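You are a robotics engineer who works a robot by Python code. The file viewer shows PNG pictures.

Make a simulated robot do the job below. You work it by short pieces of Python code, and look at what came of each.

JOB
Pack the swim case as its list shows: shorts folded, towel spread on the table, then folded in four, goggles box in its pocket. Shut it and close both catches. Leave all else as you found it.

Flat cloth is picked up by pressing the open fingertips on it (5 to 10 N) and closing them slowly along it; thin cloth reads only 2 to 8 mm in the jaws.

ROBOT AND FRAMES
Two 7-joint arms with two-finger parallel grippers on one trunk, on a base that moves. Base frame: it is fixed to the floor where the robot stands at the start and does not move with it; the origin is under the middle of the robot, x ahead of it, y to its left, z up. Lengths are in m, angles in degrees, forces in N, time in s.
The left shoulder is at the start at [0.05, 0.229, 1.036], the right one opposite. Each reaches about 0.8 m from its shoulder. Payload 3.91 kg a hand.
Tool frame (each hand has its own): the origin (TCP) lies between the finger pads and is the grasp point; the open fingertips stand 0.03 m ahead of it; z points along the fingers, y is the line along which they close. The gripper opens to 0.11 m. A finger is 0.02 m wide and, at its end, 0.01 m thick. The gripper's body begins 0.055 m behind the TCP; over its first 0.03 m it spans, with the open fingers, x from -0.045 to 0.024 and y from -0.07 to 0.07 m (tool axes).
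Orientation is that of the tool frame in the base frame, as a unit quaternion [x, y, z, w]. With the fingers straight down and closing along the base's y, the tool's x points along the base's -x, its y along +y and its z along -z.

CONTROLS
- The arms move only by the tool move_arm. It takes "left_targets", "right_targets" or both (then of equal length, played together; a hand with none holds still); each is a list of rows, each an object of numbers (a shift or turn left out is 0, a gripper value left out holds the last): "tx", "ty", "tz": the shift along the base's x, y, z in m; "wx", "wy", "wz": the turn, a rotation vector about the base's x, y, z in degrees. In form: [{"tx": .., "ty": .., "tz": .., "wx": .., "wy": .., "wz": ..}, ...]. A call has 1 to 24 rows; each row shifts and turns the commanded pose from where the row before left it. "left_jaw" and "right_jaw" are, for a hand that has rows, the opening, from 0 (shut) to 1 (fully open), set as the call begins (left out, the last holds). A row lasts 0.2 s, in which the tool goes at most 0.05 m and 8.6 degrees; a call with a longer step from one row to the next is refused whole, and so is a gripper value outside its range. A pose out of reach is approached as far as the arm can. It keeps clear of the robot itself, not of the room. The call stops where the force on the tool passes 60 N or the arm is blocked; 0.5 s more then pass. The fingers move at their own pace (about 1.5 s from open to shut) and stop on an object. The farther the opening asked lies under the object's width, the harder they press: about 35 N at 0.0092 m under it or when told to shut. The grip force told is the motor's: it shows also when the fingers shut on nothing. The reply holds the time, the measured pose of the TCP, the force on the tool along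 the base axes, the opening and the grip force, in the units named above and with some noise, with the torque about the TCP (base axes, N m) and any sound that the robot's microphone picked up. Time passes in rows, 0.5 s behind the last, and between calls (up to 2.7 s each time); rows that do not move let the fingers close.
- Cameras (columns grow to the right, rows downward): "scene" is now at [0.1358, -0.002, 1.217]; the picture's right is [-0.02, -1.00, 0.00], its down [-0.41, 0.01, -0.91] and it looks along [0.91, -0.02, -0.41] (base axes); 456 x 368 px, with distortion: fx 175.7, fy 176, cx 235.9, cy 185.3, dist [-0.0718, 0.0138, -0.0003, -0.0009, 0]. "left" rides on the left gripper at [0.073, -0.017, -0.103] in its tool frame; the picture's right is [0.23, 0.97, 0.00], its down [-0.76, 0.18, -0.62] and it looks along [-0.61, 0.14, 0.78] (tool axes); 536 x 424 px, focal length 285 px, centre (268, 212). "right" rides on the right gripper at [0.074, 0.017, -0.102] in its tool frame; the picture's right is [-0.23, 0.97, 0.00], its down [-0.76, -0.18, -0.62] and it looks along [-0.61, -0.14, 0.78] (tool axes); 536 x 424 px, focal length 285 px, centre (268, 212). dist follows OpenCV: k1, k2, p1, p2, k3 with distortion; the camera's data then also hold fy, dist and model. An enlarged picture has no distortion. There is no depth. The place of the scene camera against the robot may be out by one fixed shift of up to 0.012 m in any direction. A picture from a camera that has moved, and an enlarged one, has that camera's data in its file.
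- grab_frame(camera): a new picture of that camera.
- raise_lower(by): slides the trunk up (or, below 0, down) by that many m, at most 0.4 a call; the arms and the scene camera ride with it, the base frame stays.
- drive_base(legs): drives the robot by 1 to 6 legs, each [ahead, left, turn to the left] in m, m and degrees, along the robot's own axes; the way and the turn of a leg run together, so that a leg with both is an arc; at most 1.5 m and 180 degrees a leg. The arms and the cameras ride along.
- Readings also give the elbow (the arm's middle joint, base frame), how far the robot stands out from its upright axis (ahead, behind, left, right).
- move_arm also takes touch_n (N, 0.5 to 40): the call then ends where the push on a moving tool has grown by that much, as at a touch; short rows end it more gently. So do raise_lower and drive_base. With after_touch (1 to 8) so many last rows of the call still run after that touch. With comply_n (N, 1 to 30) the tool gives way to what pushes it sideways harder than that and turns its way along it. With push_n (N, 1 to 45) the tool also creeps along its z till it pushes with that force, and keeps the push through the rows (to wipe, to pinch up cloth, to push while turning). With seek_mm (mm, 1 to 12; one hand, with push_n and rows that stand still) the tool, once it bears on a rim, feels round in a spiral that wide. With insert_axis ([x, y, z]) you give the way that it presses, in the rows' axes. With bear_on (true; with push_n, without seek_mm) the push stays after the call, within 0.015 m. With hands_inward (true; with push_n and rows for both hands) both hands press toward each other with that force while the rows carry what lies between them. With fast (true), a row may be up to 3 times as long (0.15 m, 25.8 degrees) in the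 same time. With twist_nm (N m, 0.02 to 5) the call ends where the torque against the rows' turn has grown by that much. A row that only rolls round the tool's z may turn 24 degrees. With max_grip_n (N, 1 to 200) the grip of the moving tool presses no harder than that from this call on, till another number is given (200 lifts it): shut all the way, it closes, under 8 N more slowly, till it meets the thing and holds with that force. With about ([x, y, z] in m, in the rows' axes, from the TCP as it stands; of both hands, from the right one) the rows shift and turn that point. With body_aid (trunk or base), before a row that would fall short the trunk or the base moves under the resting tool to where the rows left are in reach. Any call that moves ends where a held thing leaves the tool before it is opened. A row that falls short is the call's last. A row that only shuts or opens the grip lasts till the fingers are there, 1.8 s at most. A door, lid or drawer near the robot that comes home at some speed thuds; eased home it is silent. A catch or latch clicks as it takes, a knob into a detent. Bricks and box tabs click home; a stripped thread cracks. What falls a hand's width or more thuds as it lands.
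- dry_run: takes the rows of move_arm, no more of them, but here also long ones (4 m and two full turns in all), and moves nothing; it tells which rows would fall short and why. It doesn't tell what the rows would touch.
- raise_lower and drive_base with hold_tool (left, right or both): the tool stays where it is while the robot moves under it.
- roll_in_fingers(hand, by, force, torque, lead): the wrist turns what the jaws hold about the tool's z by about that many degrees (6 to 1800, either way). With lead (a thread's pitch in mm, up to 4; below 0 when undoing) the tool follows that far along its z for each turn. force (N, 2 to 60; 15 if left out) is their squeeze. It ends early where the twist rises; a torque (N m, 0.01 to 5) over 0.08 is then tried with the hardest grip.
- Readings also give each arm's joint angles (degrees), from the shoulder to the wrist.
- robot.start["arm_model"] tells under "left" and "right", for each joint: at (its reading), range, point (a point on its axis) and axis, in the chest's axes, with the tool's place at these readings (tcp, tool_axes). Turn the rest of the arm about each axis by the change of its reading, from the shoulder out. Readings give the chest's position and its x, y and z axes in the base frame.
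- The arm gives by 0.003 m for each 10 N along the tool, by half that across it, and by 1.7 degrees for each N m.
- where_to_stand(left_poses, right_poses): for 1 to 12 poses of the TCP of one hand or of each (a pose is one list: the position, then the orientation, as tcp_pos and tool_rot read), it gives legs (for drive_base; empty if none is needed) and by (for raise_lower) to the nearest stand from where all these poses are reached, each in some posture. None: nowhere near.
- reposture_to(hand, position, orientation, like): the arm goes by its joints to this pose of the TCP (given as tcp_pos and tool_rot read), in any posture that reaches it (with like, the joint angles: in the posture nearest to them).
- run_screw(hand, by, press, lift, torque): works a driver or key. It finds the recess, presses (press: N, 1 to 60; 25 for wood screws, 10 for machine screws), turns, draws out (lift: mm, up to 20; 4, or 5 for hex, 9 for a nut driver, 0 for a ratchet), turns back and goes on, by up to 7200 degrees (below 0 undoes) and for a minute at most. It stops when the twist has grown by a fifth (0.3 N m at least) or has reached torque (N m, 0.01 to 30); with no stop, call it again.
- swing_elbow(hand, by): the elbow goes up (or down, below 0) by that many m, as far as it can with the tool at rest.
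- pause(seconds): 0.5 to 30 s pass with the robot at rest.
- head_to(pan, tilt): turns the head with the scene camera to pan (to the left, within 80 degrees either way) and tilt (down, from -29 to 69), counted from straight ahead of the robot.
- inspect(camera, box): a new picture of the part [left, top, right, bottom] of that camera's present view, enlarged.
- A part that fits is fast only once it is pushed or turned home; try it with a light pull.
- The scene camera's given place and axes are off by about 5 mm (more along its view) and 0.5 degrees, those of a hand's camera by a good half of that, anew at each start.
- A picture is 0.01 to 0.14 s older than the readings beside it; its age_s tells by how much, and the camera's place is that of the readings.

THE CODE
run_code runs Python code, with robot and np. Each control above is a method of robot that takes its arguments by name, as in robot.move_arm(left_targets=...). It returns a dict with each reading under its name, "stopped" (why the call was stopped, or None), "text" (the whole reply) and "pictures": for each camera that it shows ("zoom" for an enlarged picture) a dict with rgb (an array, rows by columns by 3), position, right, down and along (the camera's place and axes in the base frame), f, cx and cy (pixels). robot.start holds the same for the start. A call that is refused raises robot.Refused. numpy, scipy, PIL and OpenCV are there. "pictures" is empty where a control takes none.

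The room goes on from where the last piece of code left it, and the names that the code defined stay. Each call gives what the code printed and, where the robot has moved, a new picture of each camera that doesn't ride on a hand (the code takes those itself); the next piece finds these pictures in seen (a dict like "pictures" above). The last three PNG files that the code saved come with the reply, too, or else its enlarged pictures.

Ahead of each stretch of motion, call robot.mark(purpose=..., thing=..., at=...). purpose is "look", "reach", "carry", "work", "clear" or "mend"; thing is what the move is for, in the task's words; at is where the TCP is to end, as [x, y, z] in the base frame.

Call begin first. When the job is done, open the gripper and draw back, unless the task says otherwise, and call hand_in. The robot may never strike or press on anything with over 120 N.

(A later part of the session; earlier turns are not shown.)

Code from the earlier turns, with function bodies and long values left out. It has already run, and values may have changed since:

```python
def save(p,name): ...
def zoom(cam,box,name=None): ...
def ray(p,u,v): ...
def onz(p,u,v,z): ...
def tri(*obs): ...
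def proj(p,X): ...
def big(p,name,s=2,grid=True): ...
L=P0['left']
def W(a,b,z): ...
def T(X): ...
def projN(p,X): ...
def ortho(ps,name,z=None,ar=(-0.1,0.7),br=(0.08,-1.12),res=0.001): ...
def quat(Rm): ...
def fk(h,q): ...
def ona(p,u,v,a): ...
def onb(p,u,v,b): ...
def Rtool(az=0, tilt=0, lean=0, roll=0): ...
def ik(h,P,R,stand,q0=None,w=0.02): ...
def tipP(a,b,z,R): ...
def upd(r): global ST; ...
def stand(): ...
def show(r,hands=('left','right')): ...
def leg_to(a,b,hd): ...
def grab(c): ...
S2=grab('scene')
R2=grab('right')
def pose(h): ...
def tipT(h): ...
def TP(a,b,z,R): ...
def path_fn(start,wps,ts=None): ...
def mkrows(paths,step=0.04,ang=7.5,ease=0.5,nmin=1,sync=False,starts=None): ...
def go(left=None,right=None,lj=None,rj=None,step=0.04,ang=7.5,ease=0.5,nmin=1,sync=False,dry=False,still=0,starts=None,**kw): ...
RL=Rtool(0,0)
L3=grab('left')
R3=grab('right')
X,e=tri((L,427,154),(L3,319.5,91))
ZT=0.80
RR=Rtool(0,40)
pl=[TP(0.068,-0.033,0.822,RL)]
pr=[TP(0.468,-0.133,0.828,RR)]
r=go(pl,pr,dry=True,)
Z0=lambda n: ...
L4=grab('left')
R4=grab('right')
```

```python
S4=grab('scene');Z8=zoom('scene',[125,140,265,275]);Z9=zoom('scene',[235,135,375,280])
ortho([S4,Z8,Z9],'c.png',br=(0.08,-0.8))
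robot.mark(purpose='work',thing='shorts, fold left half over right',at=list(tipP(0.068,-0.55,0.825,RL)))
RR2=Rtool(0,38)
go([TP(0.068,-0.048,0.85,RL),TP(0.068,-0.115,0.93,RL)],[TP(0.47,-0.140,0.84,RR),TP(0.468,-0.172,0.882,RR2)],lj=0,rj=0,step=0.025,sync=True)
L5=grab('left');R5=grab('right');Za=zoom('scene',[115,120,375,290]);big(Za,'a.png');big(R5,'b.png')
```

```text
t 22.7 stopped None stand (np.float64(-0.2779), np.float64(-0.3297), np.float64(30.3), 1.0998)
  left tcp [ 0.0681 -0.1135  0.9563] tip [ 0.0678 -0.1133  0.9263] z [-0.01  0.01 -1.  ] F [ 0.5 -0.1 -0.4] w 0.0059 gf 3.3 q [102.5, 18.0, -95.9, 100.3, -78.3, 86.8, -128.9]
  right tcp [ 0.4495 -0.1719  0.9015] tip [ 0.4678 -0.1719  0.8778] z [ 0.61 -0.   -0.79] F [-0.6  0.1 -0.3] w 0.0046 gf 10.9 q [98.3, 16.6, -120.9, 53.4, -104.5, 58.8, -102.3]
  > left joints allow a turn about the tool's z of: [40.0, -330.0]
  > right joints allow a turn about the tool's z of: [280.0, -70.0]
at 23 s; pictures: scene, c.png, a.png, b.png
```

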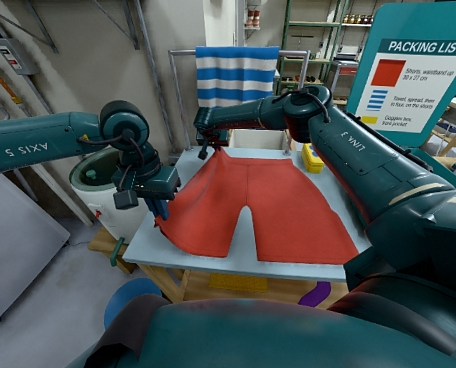

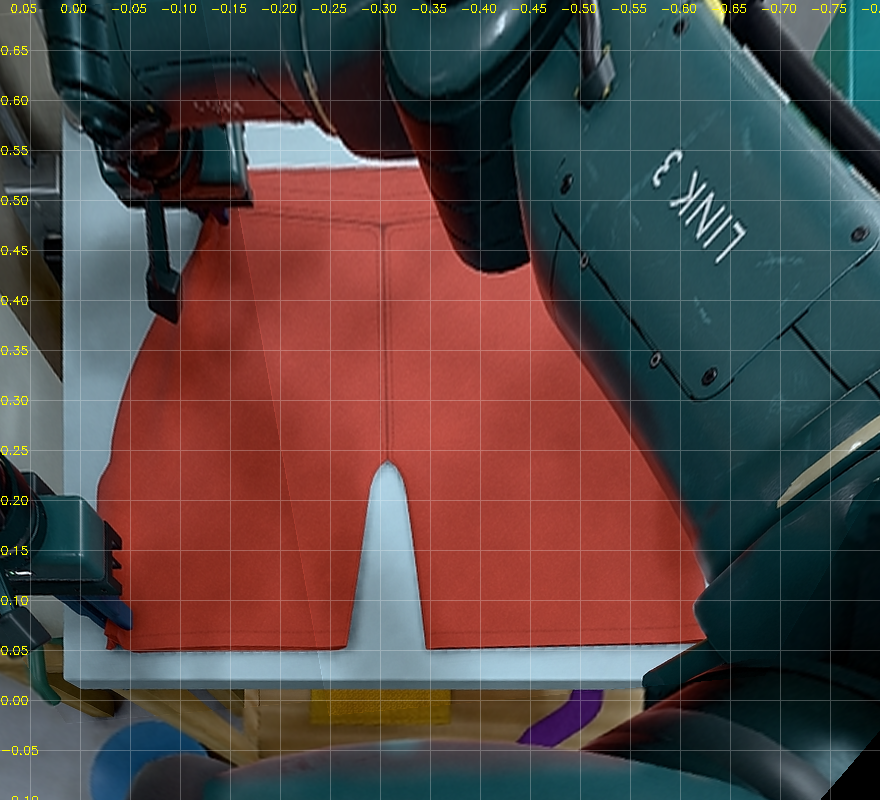

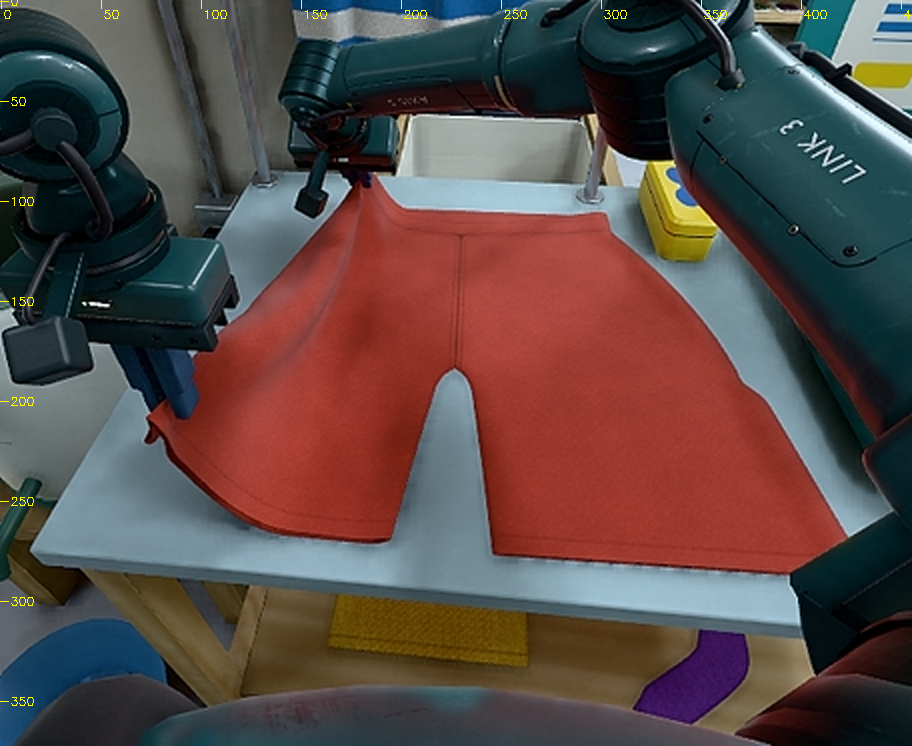

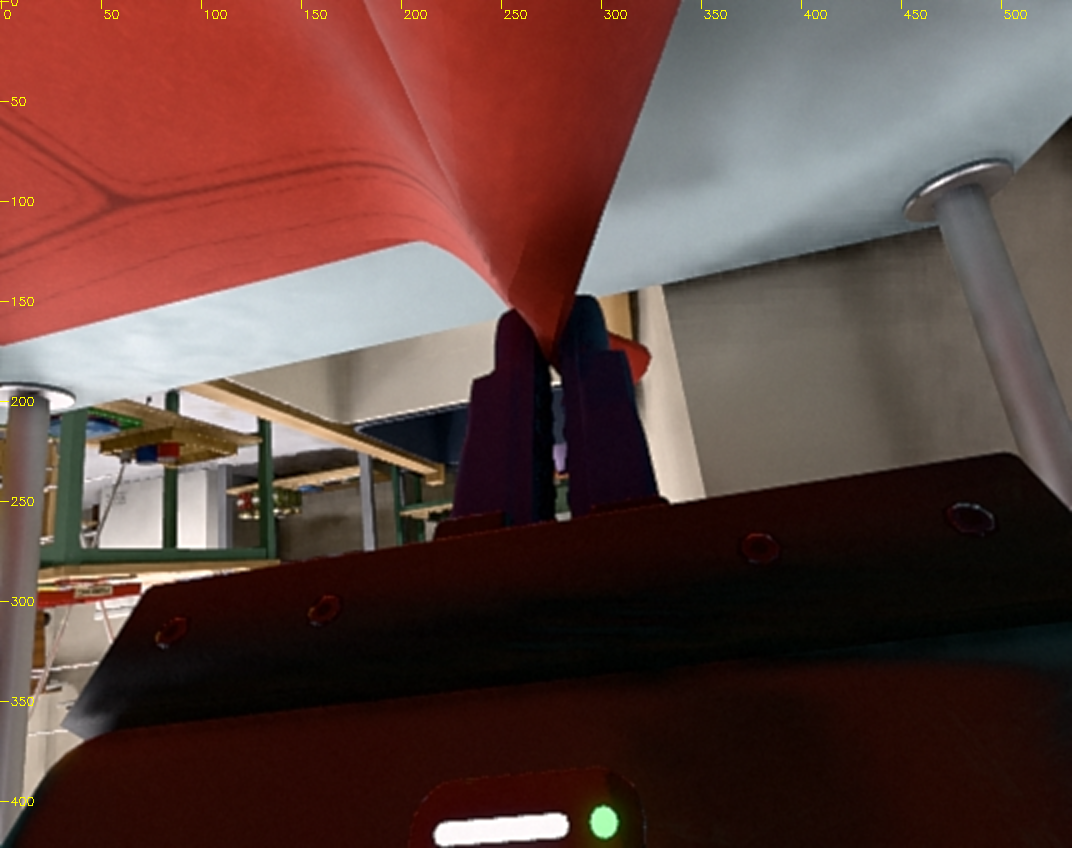

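```python
r=go([TP(0.062,-0.195,1.01,RL)],[TP(0.472,-0.195,0.908,RR2)],lj=0,rj=0,step=0.025,max_grip_n=30)
Za=zoom('scene',[115,120,375,290]);big(Za,'a.png');big(grab('left'),'b.png')
for st in [(-0.278,-0.55,30,1.10),(-0.278,-0.55,22,1.10)]:
    R=Rtool(0,38,8);print(st,ik('right',tipP(0.47,-0.45,0.825,R),R,st,ST['right_joint angles']))
    R=Rtool(0,0,10);print(ik('left',tipP(0.068,-0.55,0.825,R),R,st,ST['left_joint angles']))
```

```text
t 25.0 stopped None stand (np.float64(-0.2779), np.float64(-0.3297), np.float64(30.3), 1.099)
  left tcp [ 0.0624 -0.1956  1.0397] tip [ 0.0624 -0.1957  1.0097] z [ 0. -0. -1.] F [ 4.1 -0.2 -2.3] w 0.0046 gf 30.9 q [110.9, 7.1, -88.1, 95.6, -68.9, 92.0, -120.8]
  right tcp [ 0.4533 -0.1946  0.9317] tip [ 0.4716 -0.1945  0.908 ] z [ 0.61  0.   -0.79] F [-4.2  0.2  0.9] w 0.0038 gf 34.9 q [102.4, 21.3, -120.4, 58.9, -103.9, 60.5, -103.7]
  > left joints allow a turn about the tool's z of: [50.0, -340.0]
  > right joints allow a turn about the tool's z of: [280.0, -70.0]
(-0.278, -0.55, 30, 1.1) (array([  96.,   30., -122.,   68., -115.,   48.,  -91.]), 0.0, 0.0, array([ 0.33, -0.37,  0.02]), array([ 0.57, -0.24, -0.1 ]))
(array([  76.,  -20.,  -90.,   82., -107.,  101., -108.]), 0.007, 1.9, array([ 0.33,  0.1 , -0.07]), array([ 0.28, -0.19, -0.06]))
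(-0.278, -0.55, 22, 1.1) (array([  92.,   16., -120.,   55., -109.,   46.,  -99.]), 0.0, 0.0, array([ 0.35, -0.3 ,  0.  ]), array([ 0.6 , -0.16, -0.1 ]))
(array([  97.,  -17., -106.,   86.,  -83.,   82., -101.]), 0.0, 0.0, array([0.34, 0.12, 0.03]), array([ 0.31, -0.17, -0.06]))
at 25 s; pictures: scene, a.png, b.png
```

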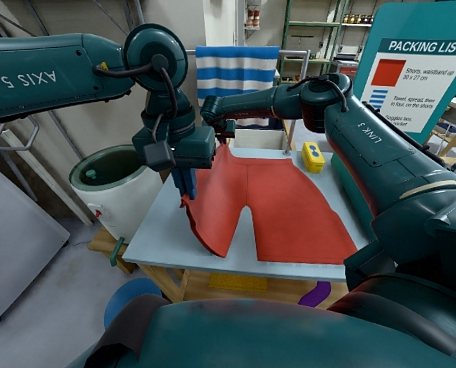

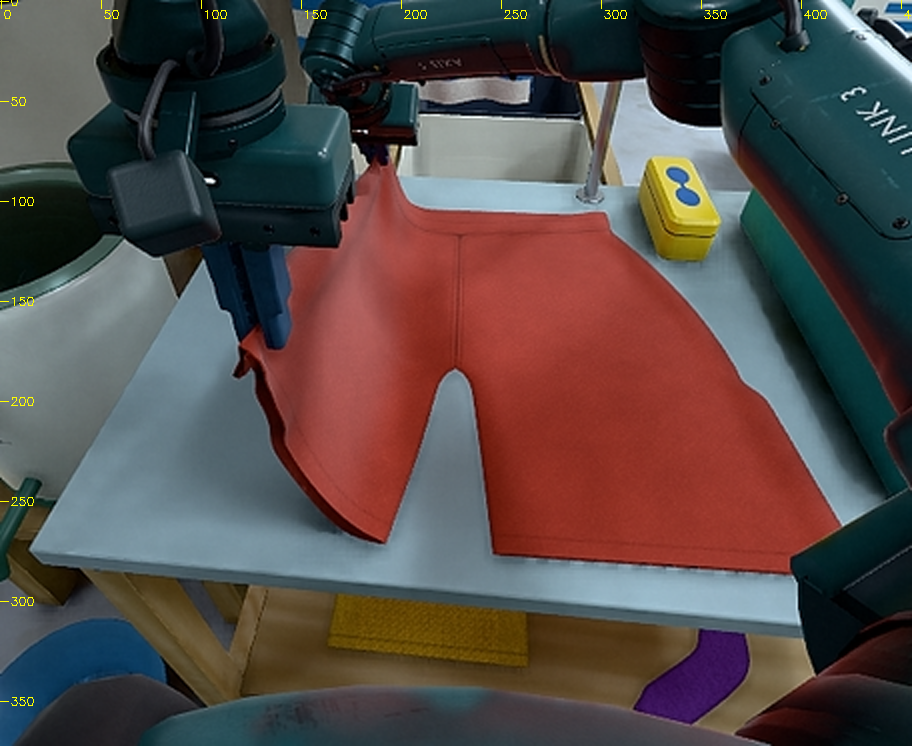

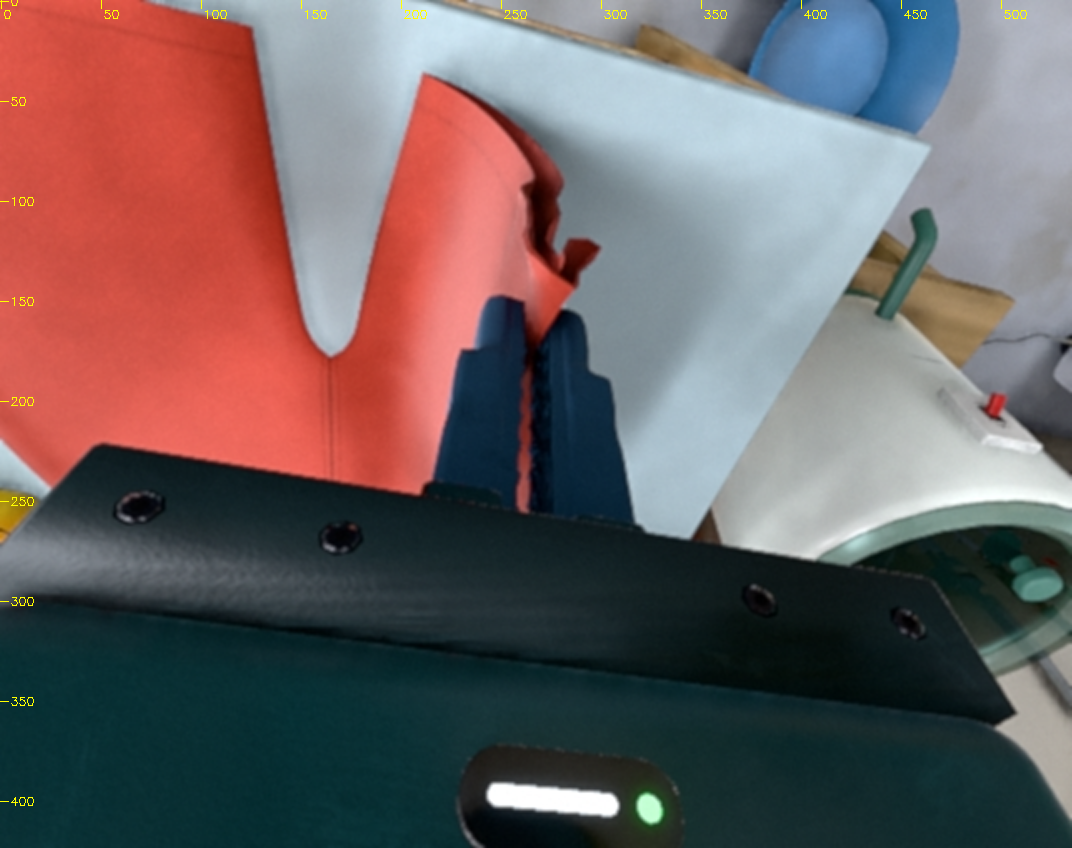

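```python
lg=leg_to(-0.278,-0.543,30.3);print(lg)
show(robot.drive_base(legs=[lg]))
Za=zoom('scene',[40,120,330,300]);big(Za,'a.png');big(grab('left'),'b.png');big(grab('right'),'c.png')
```

```text
[-0.10770504902451357, -0.18408703336569696, -6.3611093629270335e-15]
t 28.1 stopped None stand (np.float64(-0.277), np.float64(-0.5427), np.float64(30.1), 1.0993)
  left tcp [ 0.0625 -0.4086  1.0396] tip [ 0.0626 -0.4087  1.0096] z [ 0. -0. -1.] F [ 4.2 -0.1 -1.5] w 0.0046 gf 30.7 q [110.9, 7.0, -88.1, 95.6, -68.9, 92.0, -120.8]
  right tcp [ 0.4534 -0.4076  0.932 ] tip [ 0.4717 -0.4075  0.9083] z [ 0.61  0.   -0.79] F [-3.8  0.2  0.9] w 0.0038 gf 34.8 q [102.5, 21.4, -120.5, 59.0, -104.0, 60.5, -103.7]
at 29 s; pictures: scene, a.png, b.png, c.png
```

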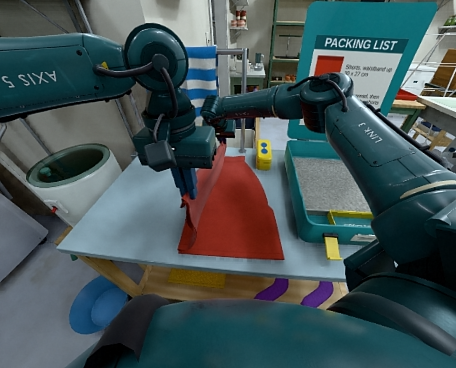

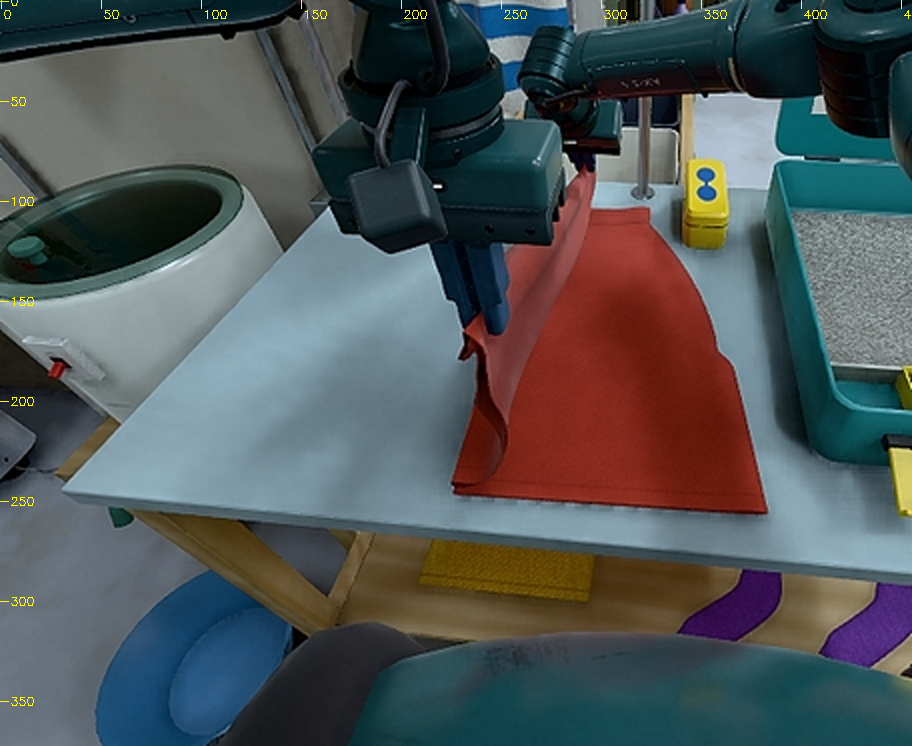

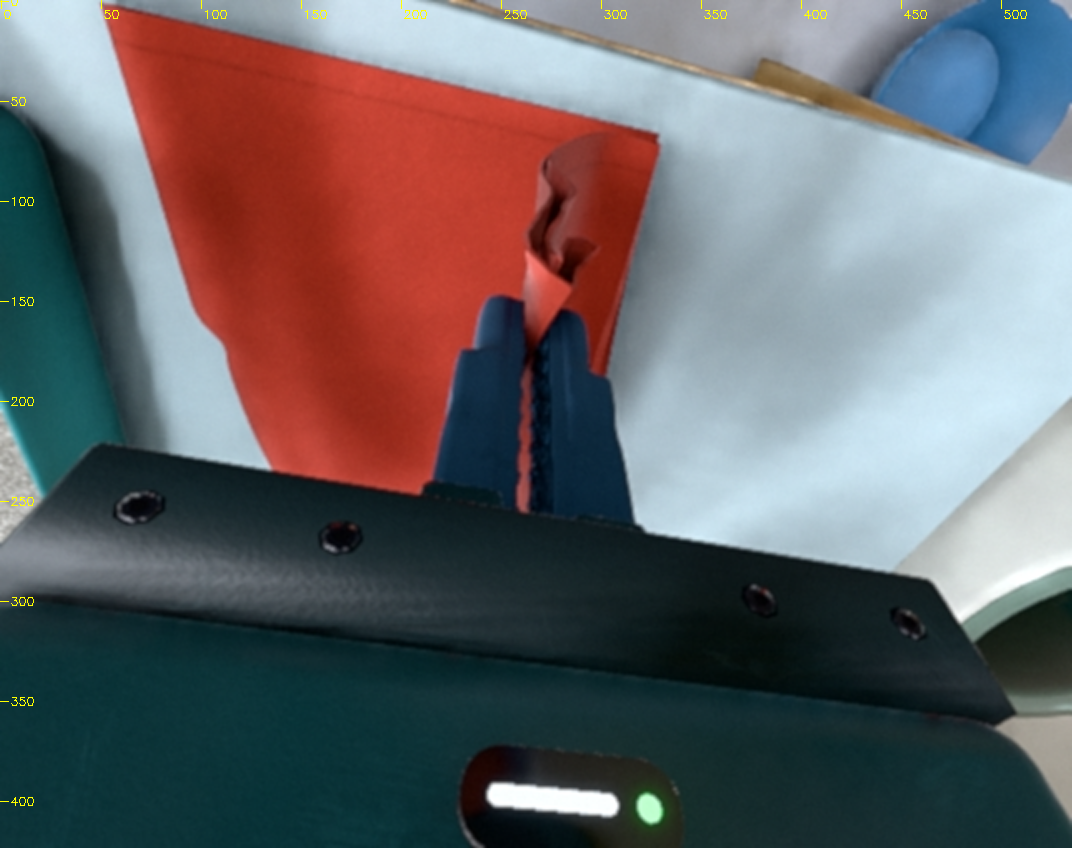

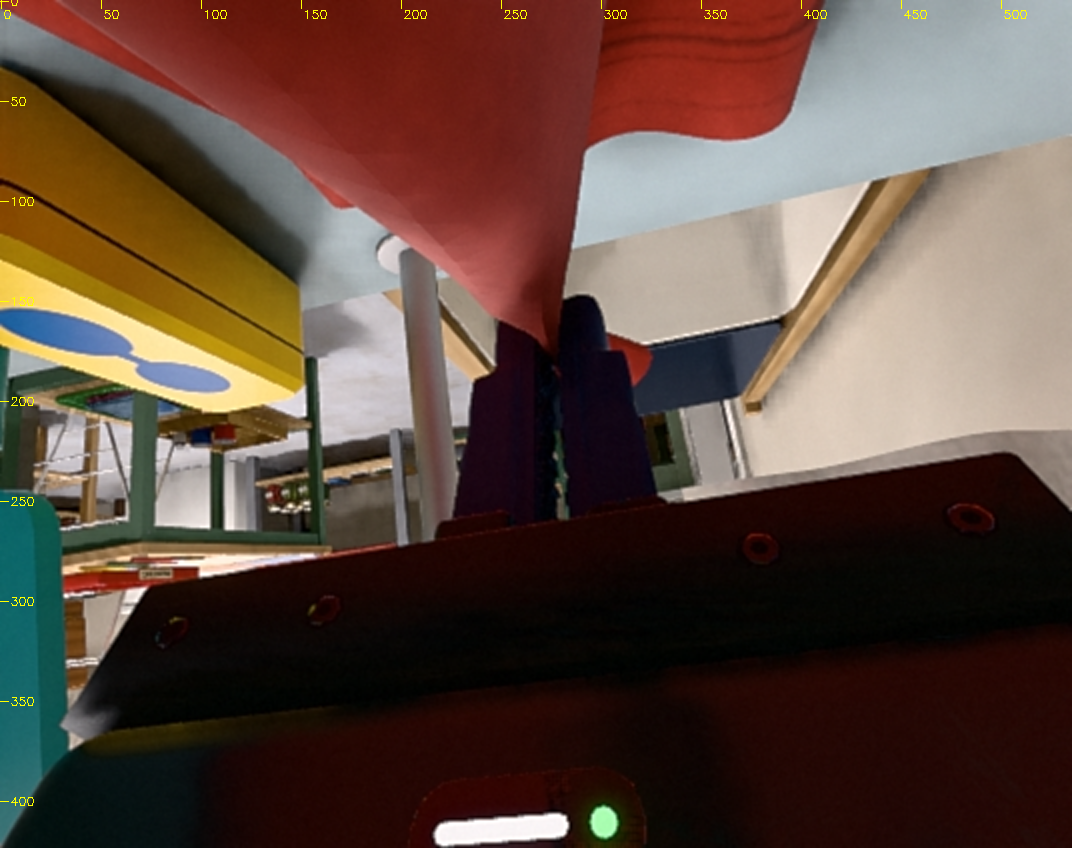

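```python
L6=grab('left');S6=grab('scene');Zb=zoom('scene',[165,135,305,275]);Zc=zoom('scene',[275,130,385,265])
ortho([S6,Zc,Zb],'a.png',br=(-0.1,-1.1));ortho([L6],'b.png',br=(-0.1,-0.8));big(Zc,'c.png')
print(T(onz(L6,52,2,0.803)),T(onz(L6,329,68,0.803)))
RL2=Rtool(0,0,8);RR3=Rtool(0,38,8)
pl=[TP(0.064,-0.50,0.93,Rtool(0,0,4)),TP(0.066,-0.565,0.825,RL2)];pr=[TP(0.472,-0.44,0.872,Rtool(0,38,4)),TP(0.474,-0.458,0.83,RR3)]
go(pl,pr,dry=True,sync=True)
```

```text
[ 0.0512 -0.6263  0.803 ] [ 0.0439 -0.3467  0.803 ]
dry 8 left hand would fall short: row 8 (row 8: joint 2 at its end (1 is at the shoulder); short by 0.012 m and 1.0 degrees; no clear posture reaches the last pose from here; it does with the base -0.071 m ahead and -0.071 to the left; it does with the tool turned by [-15.0, -3.0, 0.0] degrees about the base axes; with body_aid the robot looks for a place from which the rows are in reach)
at 29 s; pictures: scene, a.png, b.png, c.png
```

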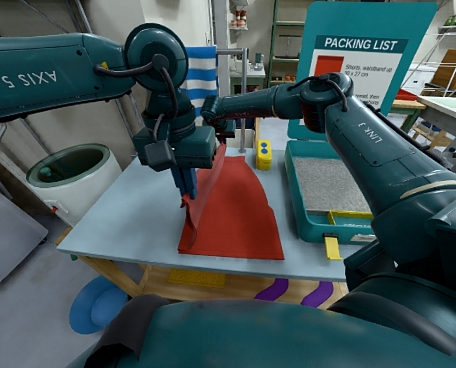

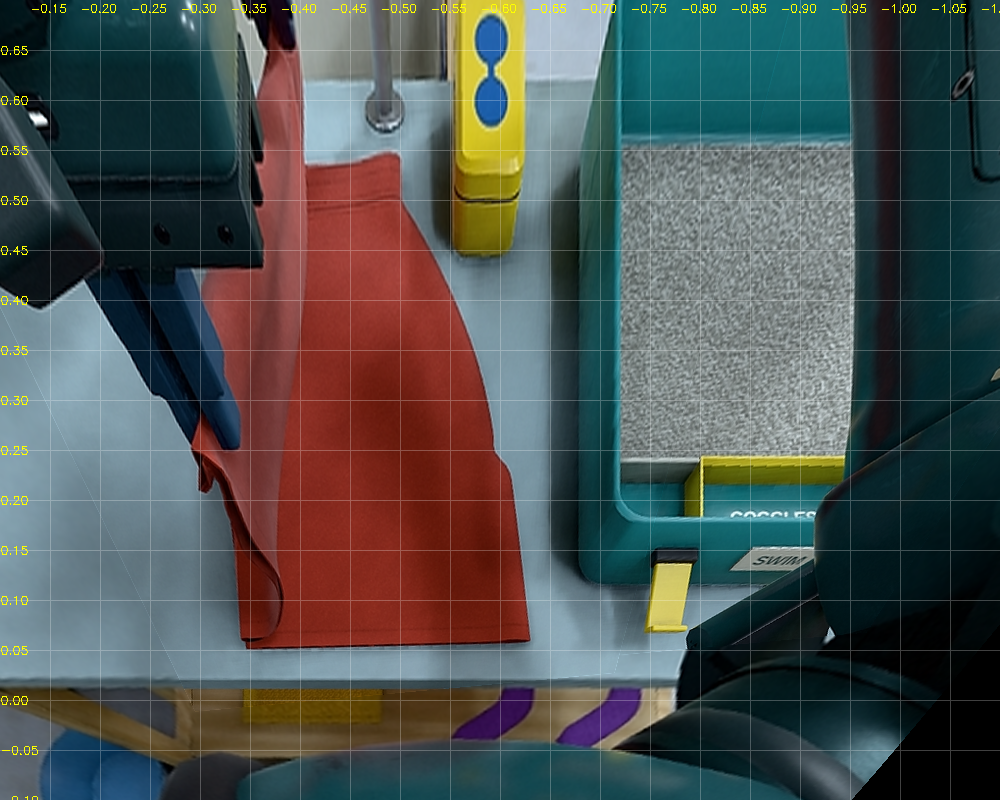

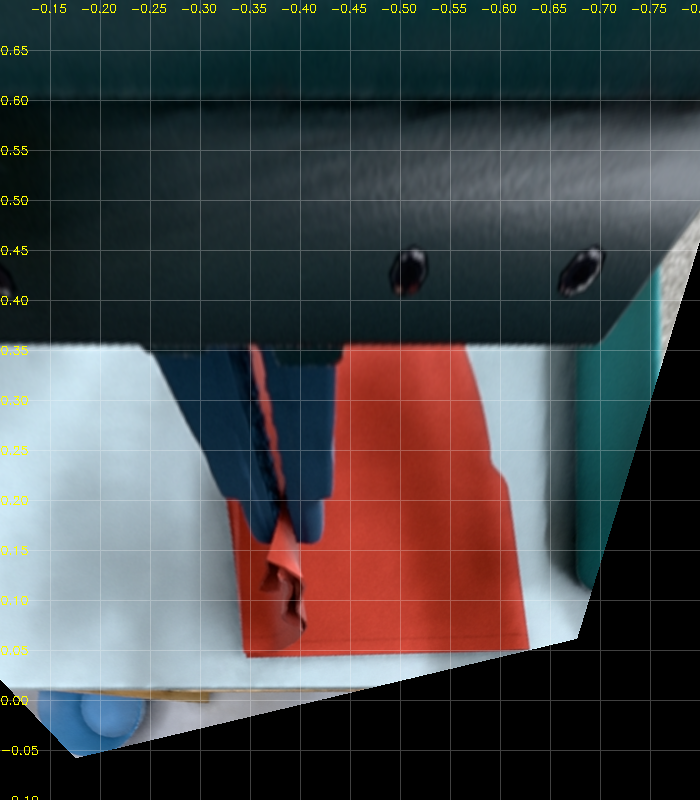

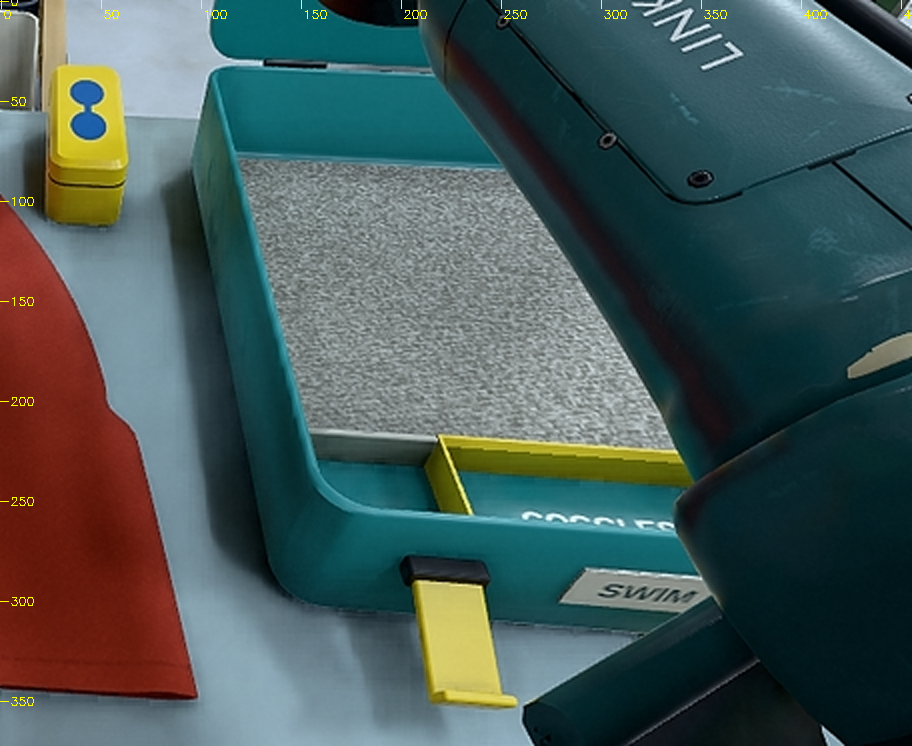

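```python
RL2=Rtool(0,0,-2);RR3=Rtool(0,38,10)
pl=[TP(0.066,-0.51,0.93,Rtool(0,0,-1)),TP(0.072,-0.572,0.826,RL2)];pr=[TP(0.474,-0.44,0.872,Rtool(0,38,5)),TP(0.476,-0.458,0.83,RR3)]
r=go(pl,pr,dry=True,sync=True)
if 'every row' in r['text']:
    go(pl,pr,sync=True,step=0.025)
    Za=zoom('scene',[150,120,350,280]);big(Za,'a.png');big(grab('left'),'b.png');big(grab('right'),'c.png')
```

```text
dry 8 every row is in reach
t 32.2 stopped None stand (np.float64(-0.2771), np.float64(-0.5431), np.float64(30.1), 1.0991)
  left tcp [ 0.0722 -0.5715  0.855 ] tip [ 0.0723 -0.5724  0.825 ] z [ 0.   -0.03 -1.  ] F [2.5 1.  0.4] w 0.0046 gf 30.8 q [94.4, -21.6, -103.4, 81.6, -83.3, 74.0, -108.1]
  right tcp [ 0.457  -0.4631  0.8531] tip [ 0.4754 -0.4591  0.8297] z [ 0.61  0.14 -0.78] F [-2.7 -0.6  0.6] w 0.0038 gf 35.2 q [96.9, 33.8, -122.6, 70.2, -115.1, 45.8, -91.0]
  > left joints allow a turn about the tool's z of: [60.0, -280.0]
  > right joints allow a turn about the tool's z of: [300.0, -90.0]
at 32 s; pictures: scene, a.png, b.png, c.png
```

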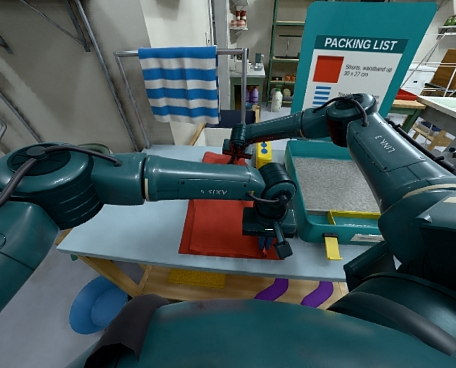

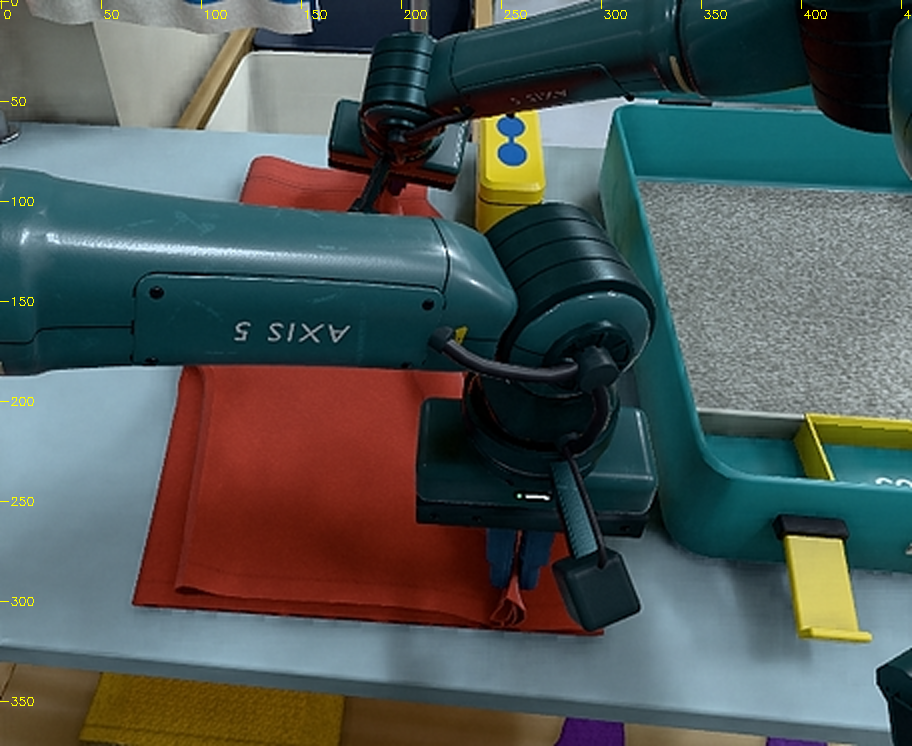

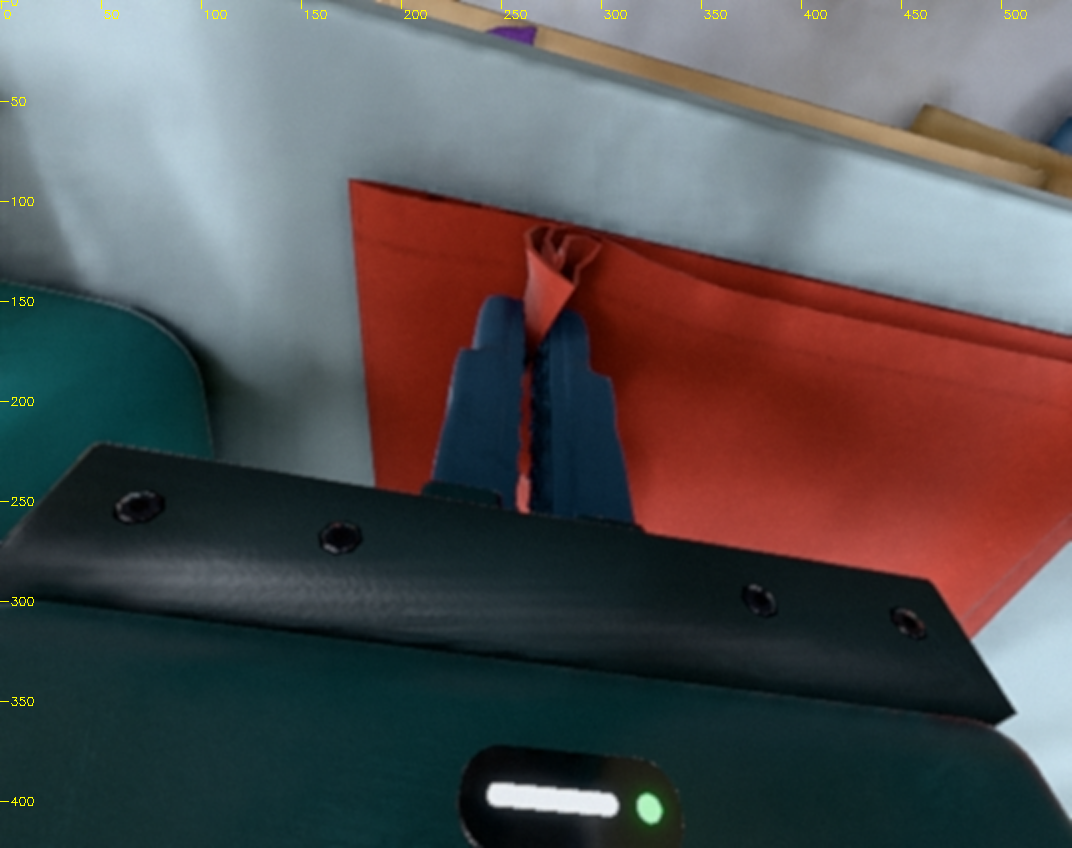

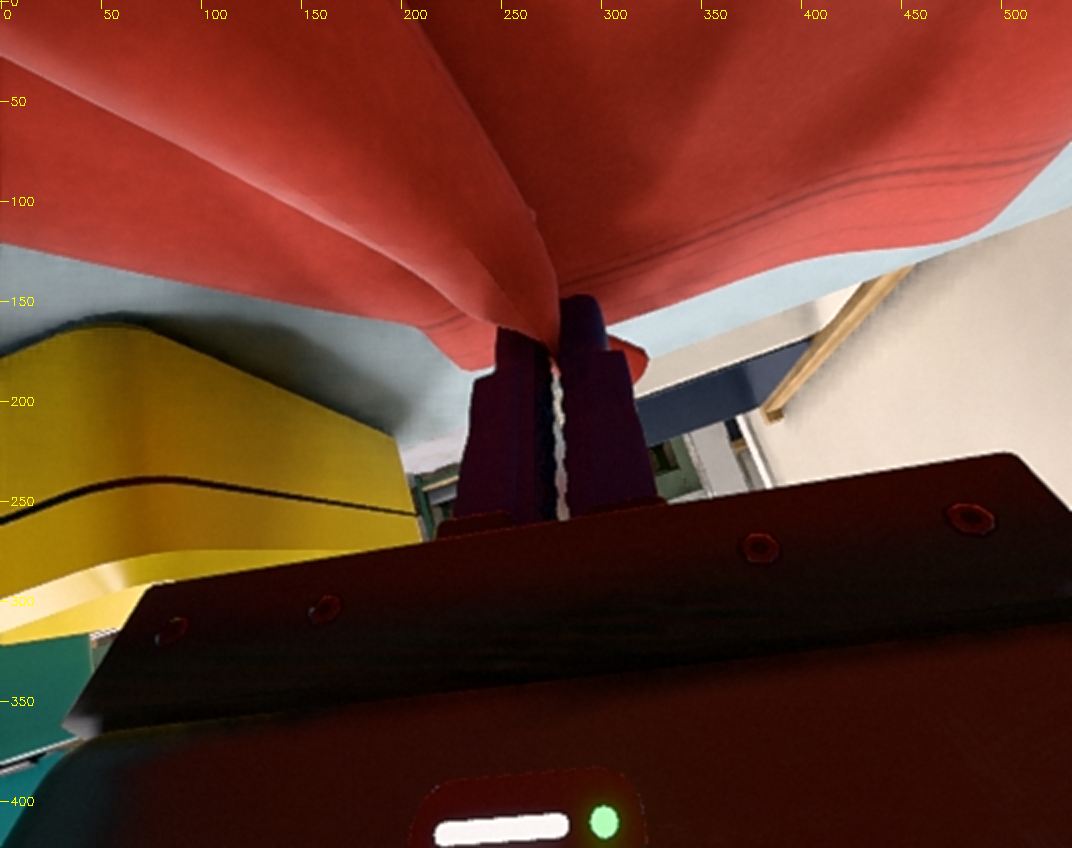

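```python
robot.mark(purpose='clear',thing='shorts',at=list(tipP(0.10,-0.40,0.98,RL)))
go([TP(0.073,-0.565,0.818,RL2)],[TP(0.474,-0.457,0.826,RR3)],lj=0.05,rj=0.05,nmin=2,still=2)
big(grab('left'),'b.png');big(grab('right'),'c.png')
go([TP(0.073,-0.565,0.87,RL2),TP(0.08,-0.36,0.97,Rtool(0,0,0))],[TP(0.455,-0.465,0.885,Rtool(0,35,5)),TP(0.33,-0.60,1.0,Rtool(0,15,0))],sync=[0,0.25,1])
S7=grab('scene');Za=zoom('scene',[165,125,315,275]);big(Za,'a.png')
```

```text
t 33.2 stopped None stand (np.float64(-0.2771), np.float64(-0.5431), np.float64(30.1), 1.0991)
  left tcp [ 0.0728 -0.564   0.8487] tip [ 0.0727 -0.5652  0.8187] z [-0.   -0.04 -1.  ] F [ 0.3  0.  -0.2] w 0.05 gf 0.2 q [93.6, -20.2, -104.0, 82.2, -83.6, 73.2, -109.4]
  right tcp [ 0.4559 -0.4605  0.8495] tip [ 0.4745 -0.4565  0.8263] z [ 0.62  0.14 -0.77] F [0.  0.2 0.5] w 0.05 gf 0.0 q [96.4, 33.5, -122.6, 70.4, -116.6, 45.4, -89.0]
  > left joints allow a turn about the tool's z of: [60.0, -280.0]
  > right joints allow a turn about the tool's z of: [300.0, -90.0]
t 36.6 stopped None stand (np.float64(-0.2771), np.float64(-0.543), np.float64(30.1), 1.099)
  left tcp [ 0.0802 -0.3596  1.0001] tip [ 0.08   -0.3595  0.9701] z [-0.  0. -1.] F [-0.2 -0.3 -0.1] w 0.05 gf 0.0 q [107.2, 12.2, -93.1, 95.3, -73.1, 89.4, -127.8]
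  right tcp [ 0.3226 -0.5989  1.029 ] tip [ 0.3305 -0.5987  1.    ] z [ 0.26  0.   -0.97] F [ 0.   0.  -0.1] w 0.05 gf 0.1 q [127.6, 59.0, -118.6, 99.8, -85.0, 85.2, -113.2]
  > left joints allow a turn about the tool's z of: [40.0, -340.0]
  > right joints allow a turn about the tool's z of: [280.0, -50.0]
at 37 s; pictures: scene, b.png, c.png, a.png
```

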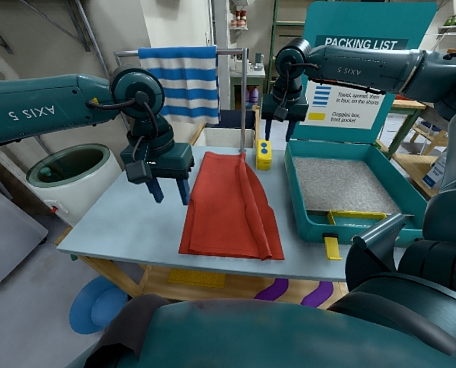

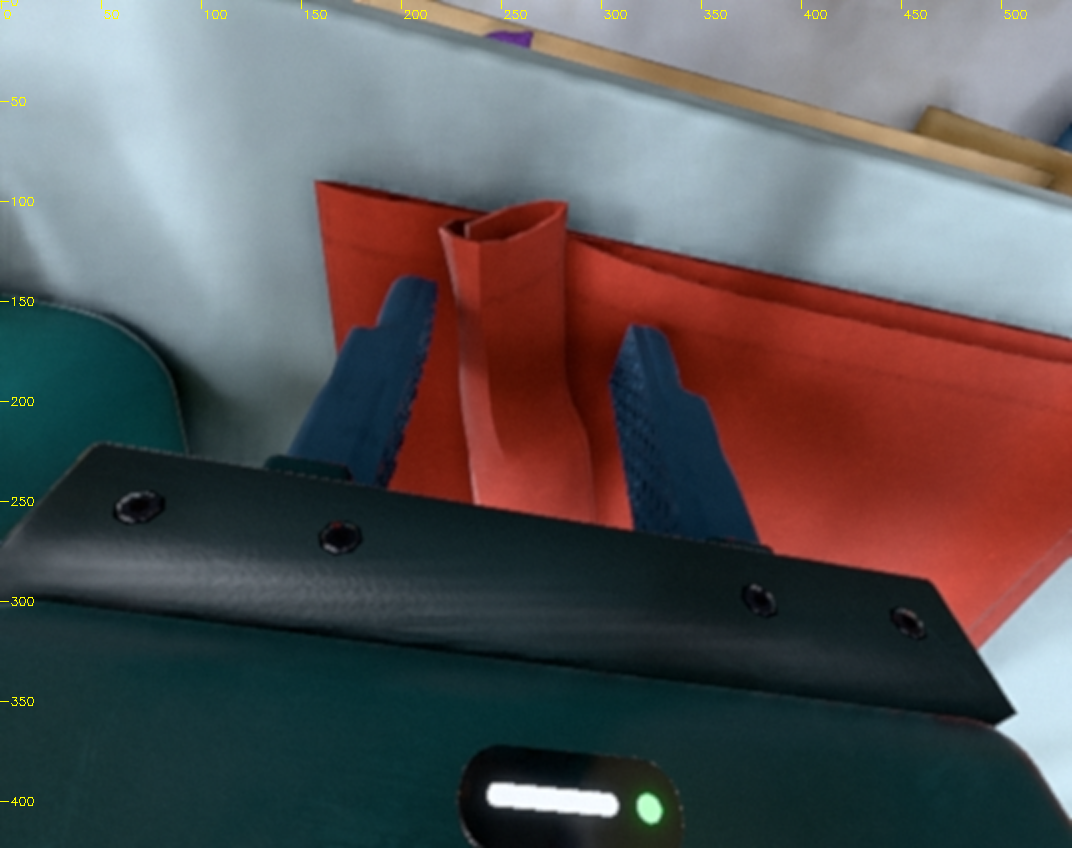

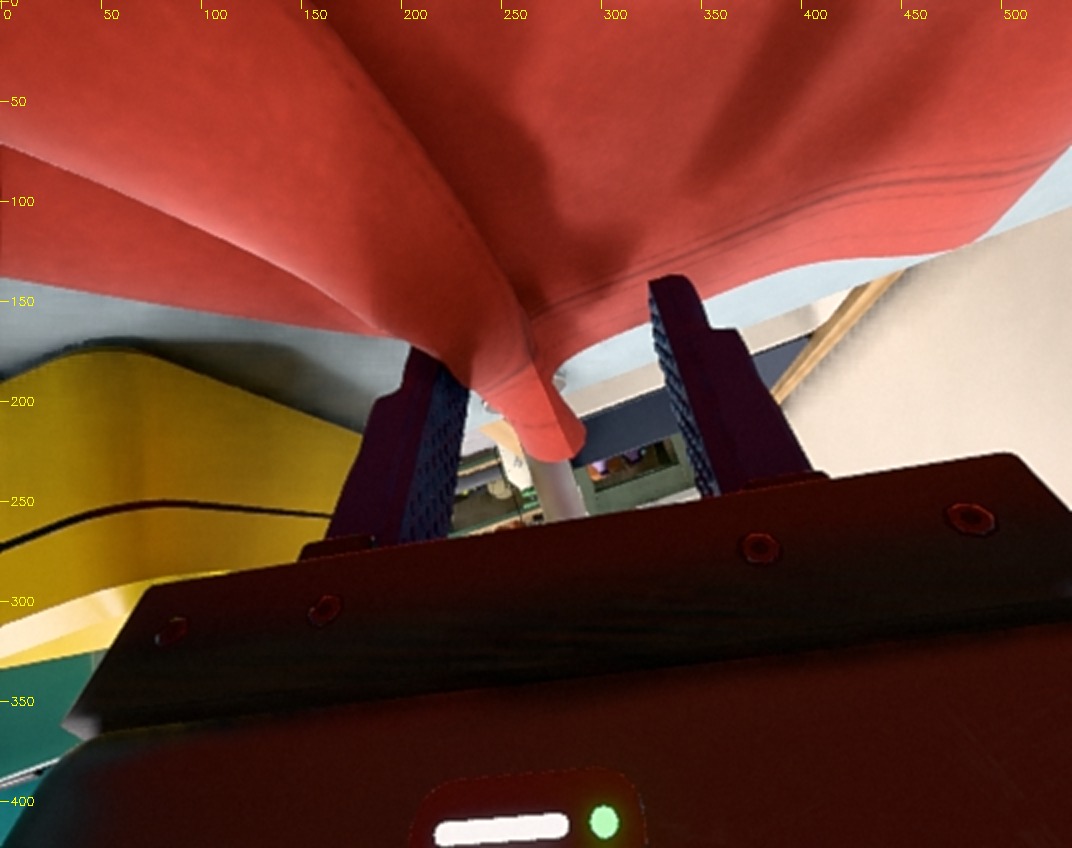

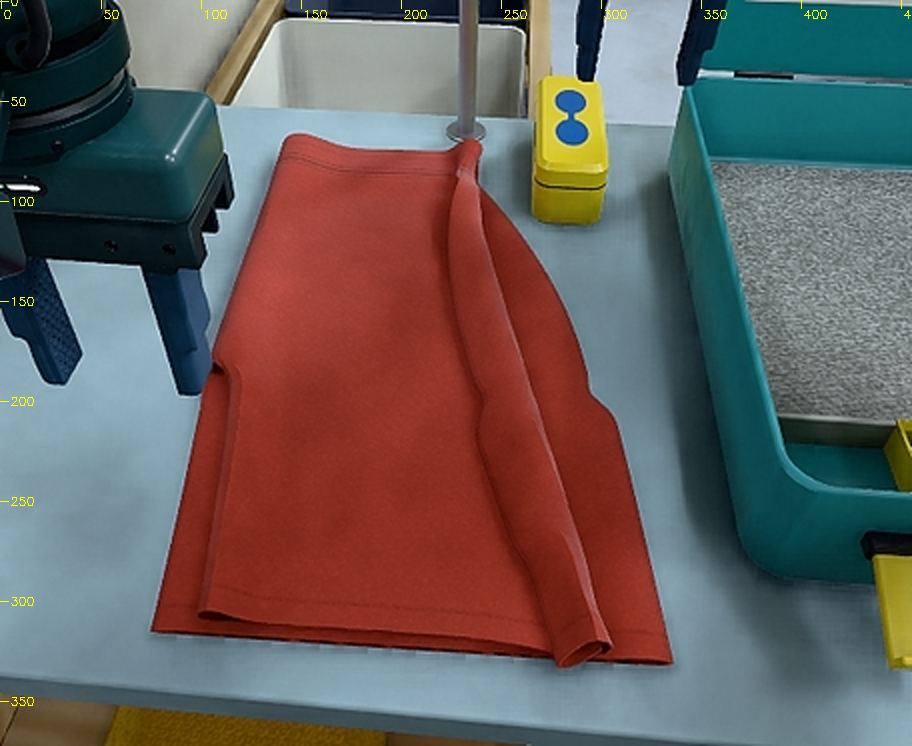

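```python
R7=grab('right');L7=grab('left');big(R7,'a.png');big(L7,'b.png')
ortho([S7,Za],'c.png',z=0.81,br=(-0.2,-0.8),ar=(-0.02,0.62),res=0.0007)
```

```text
at 37 s; pictures: a.png, b.png, c.png
```

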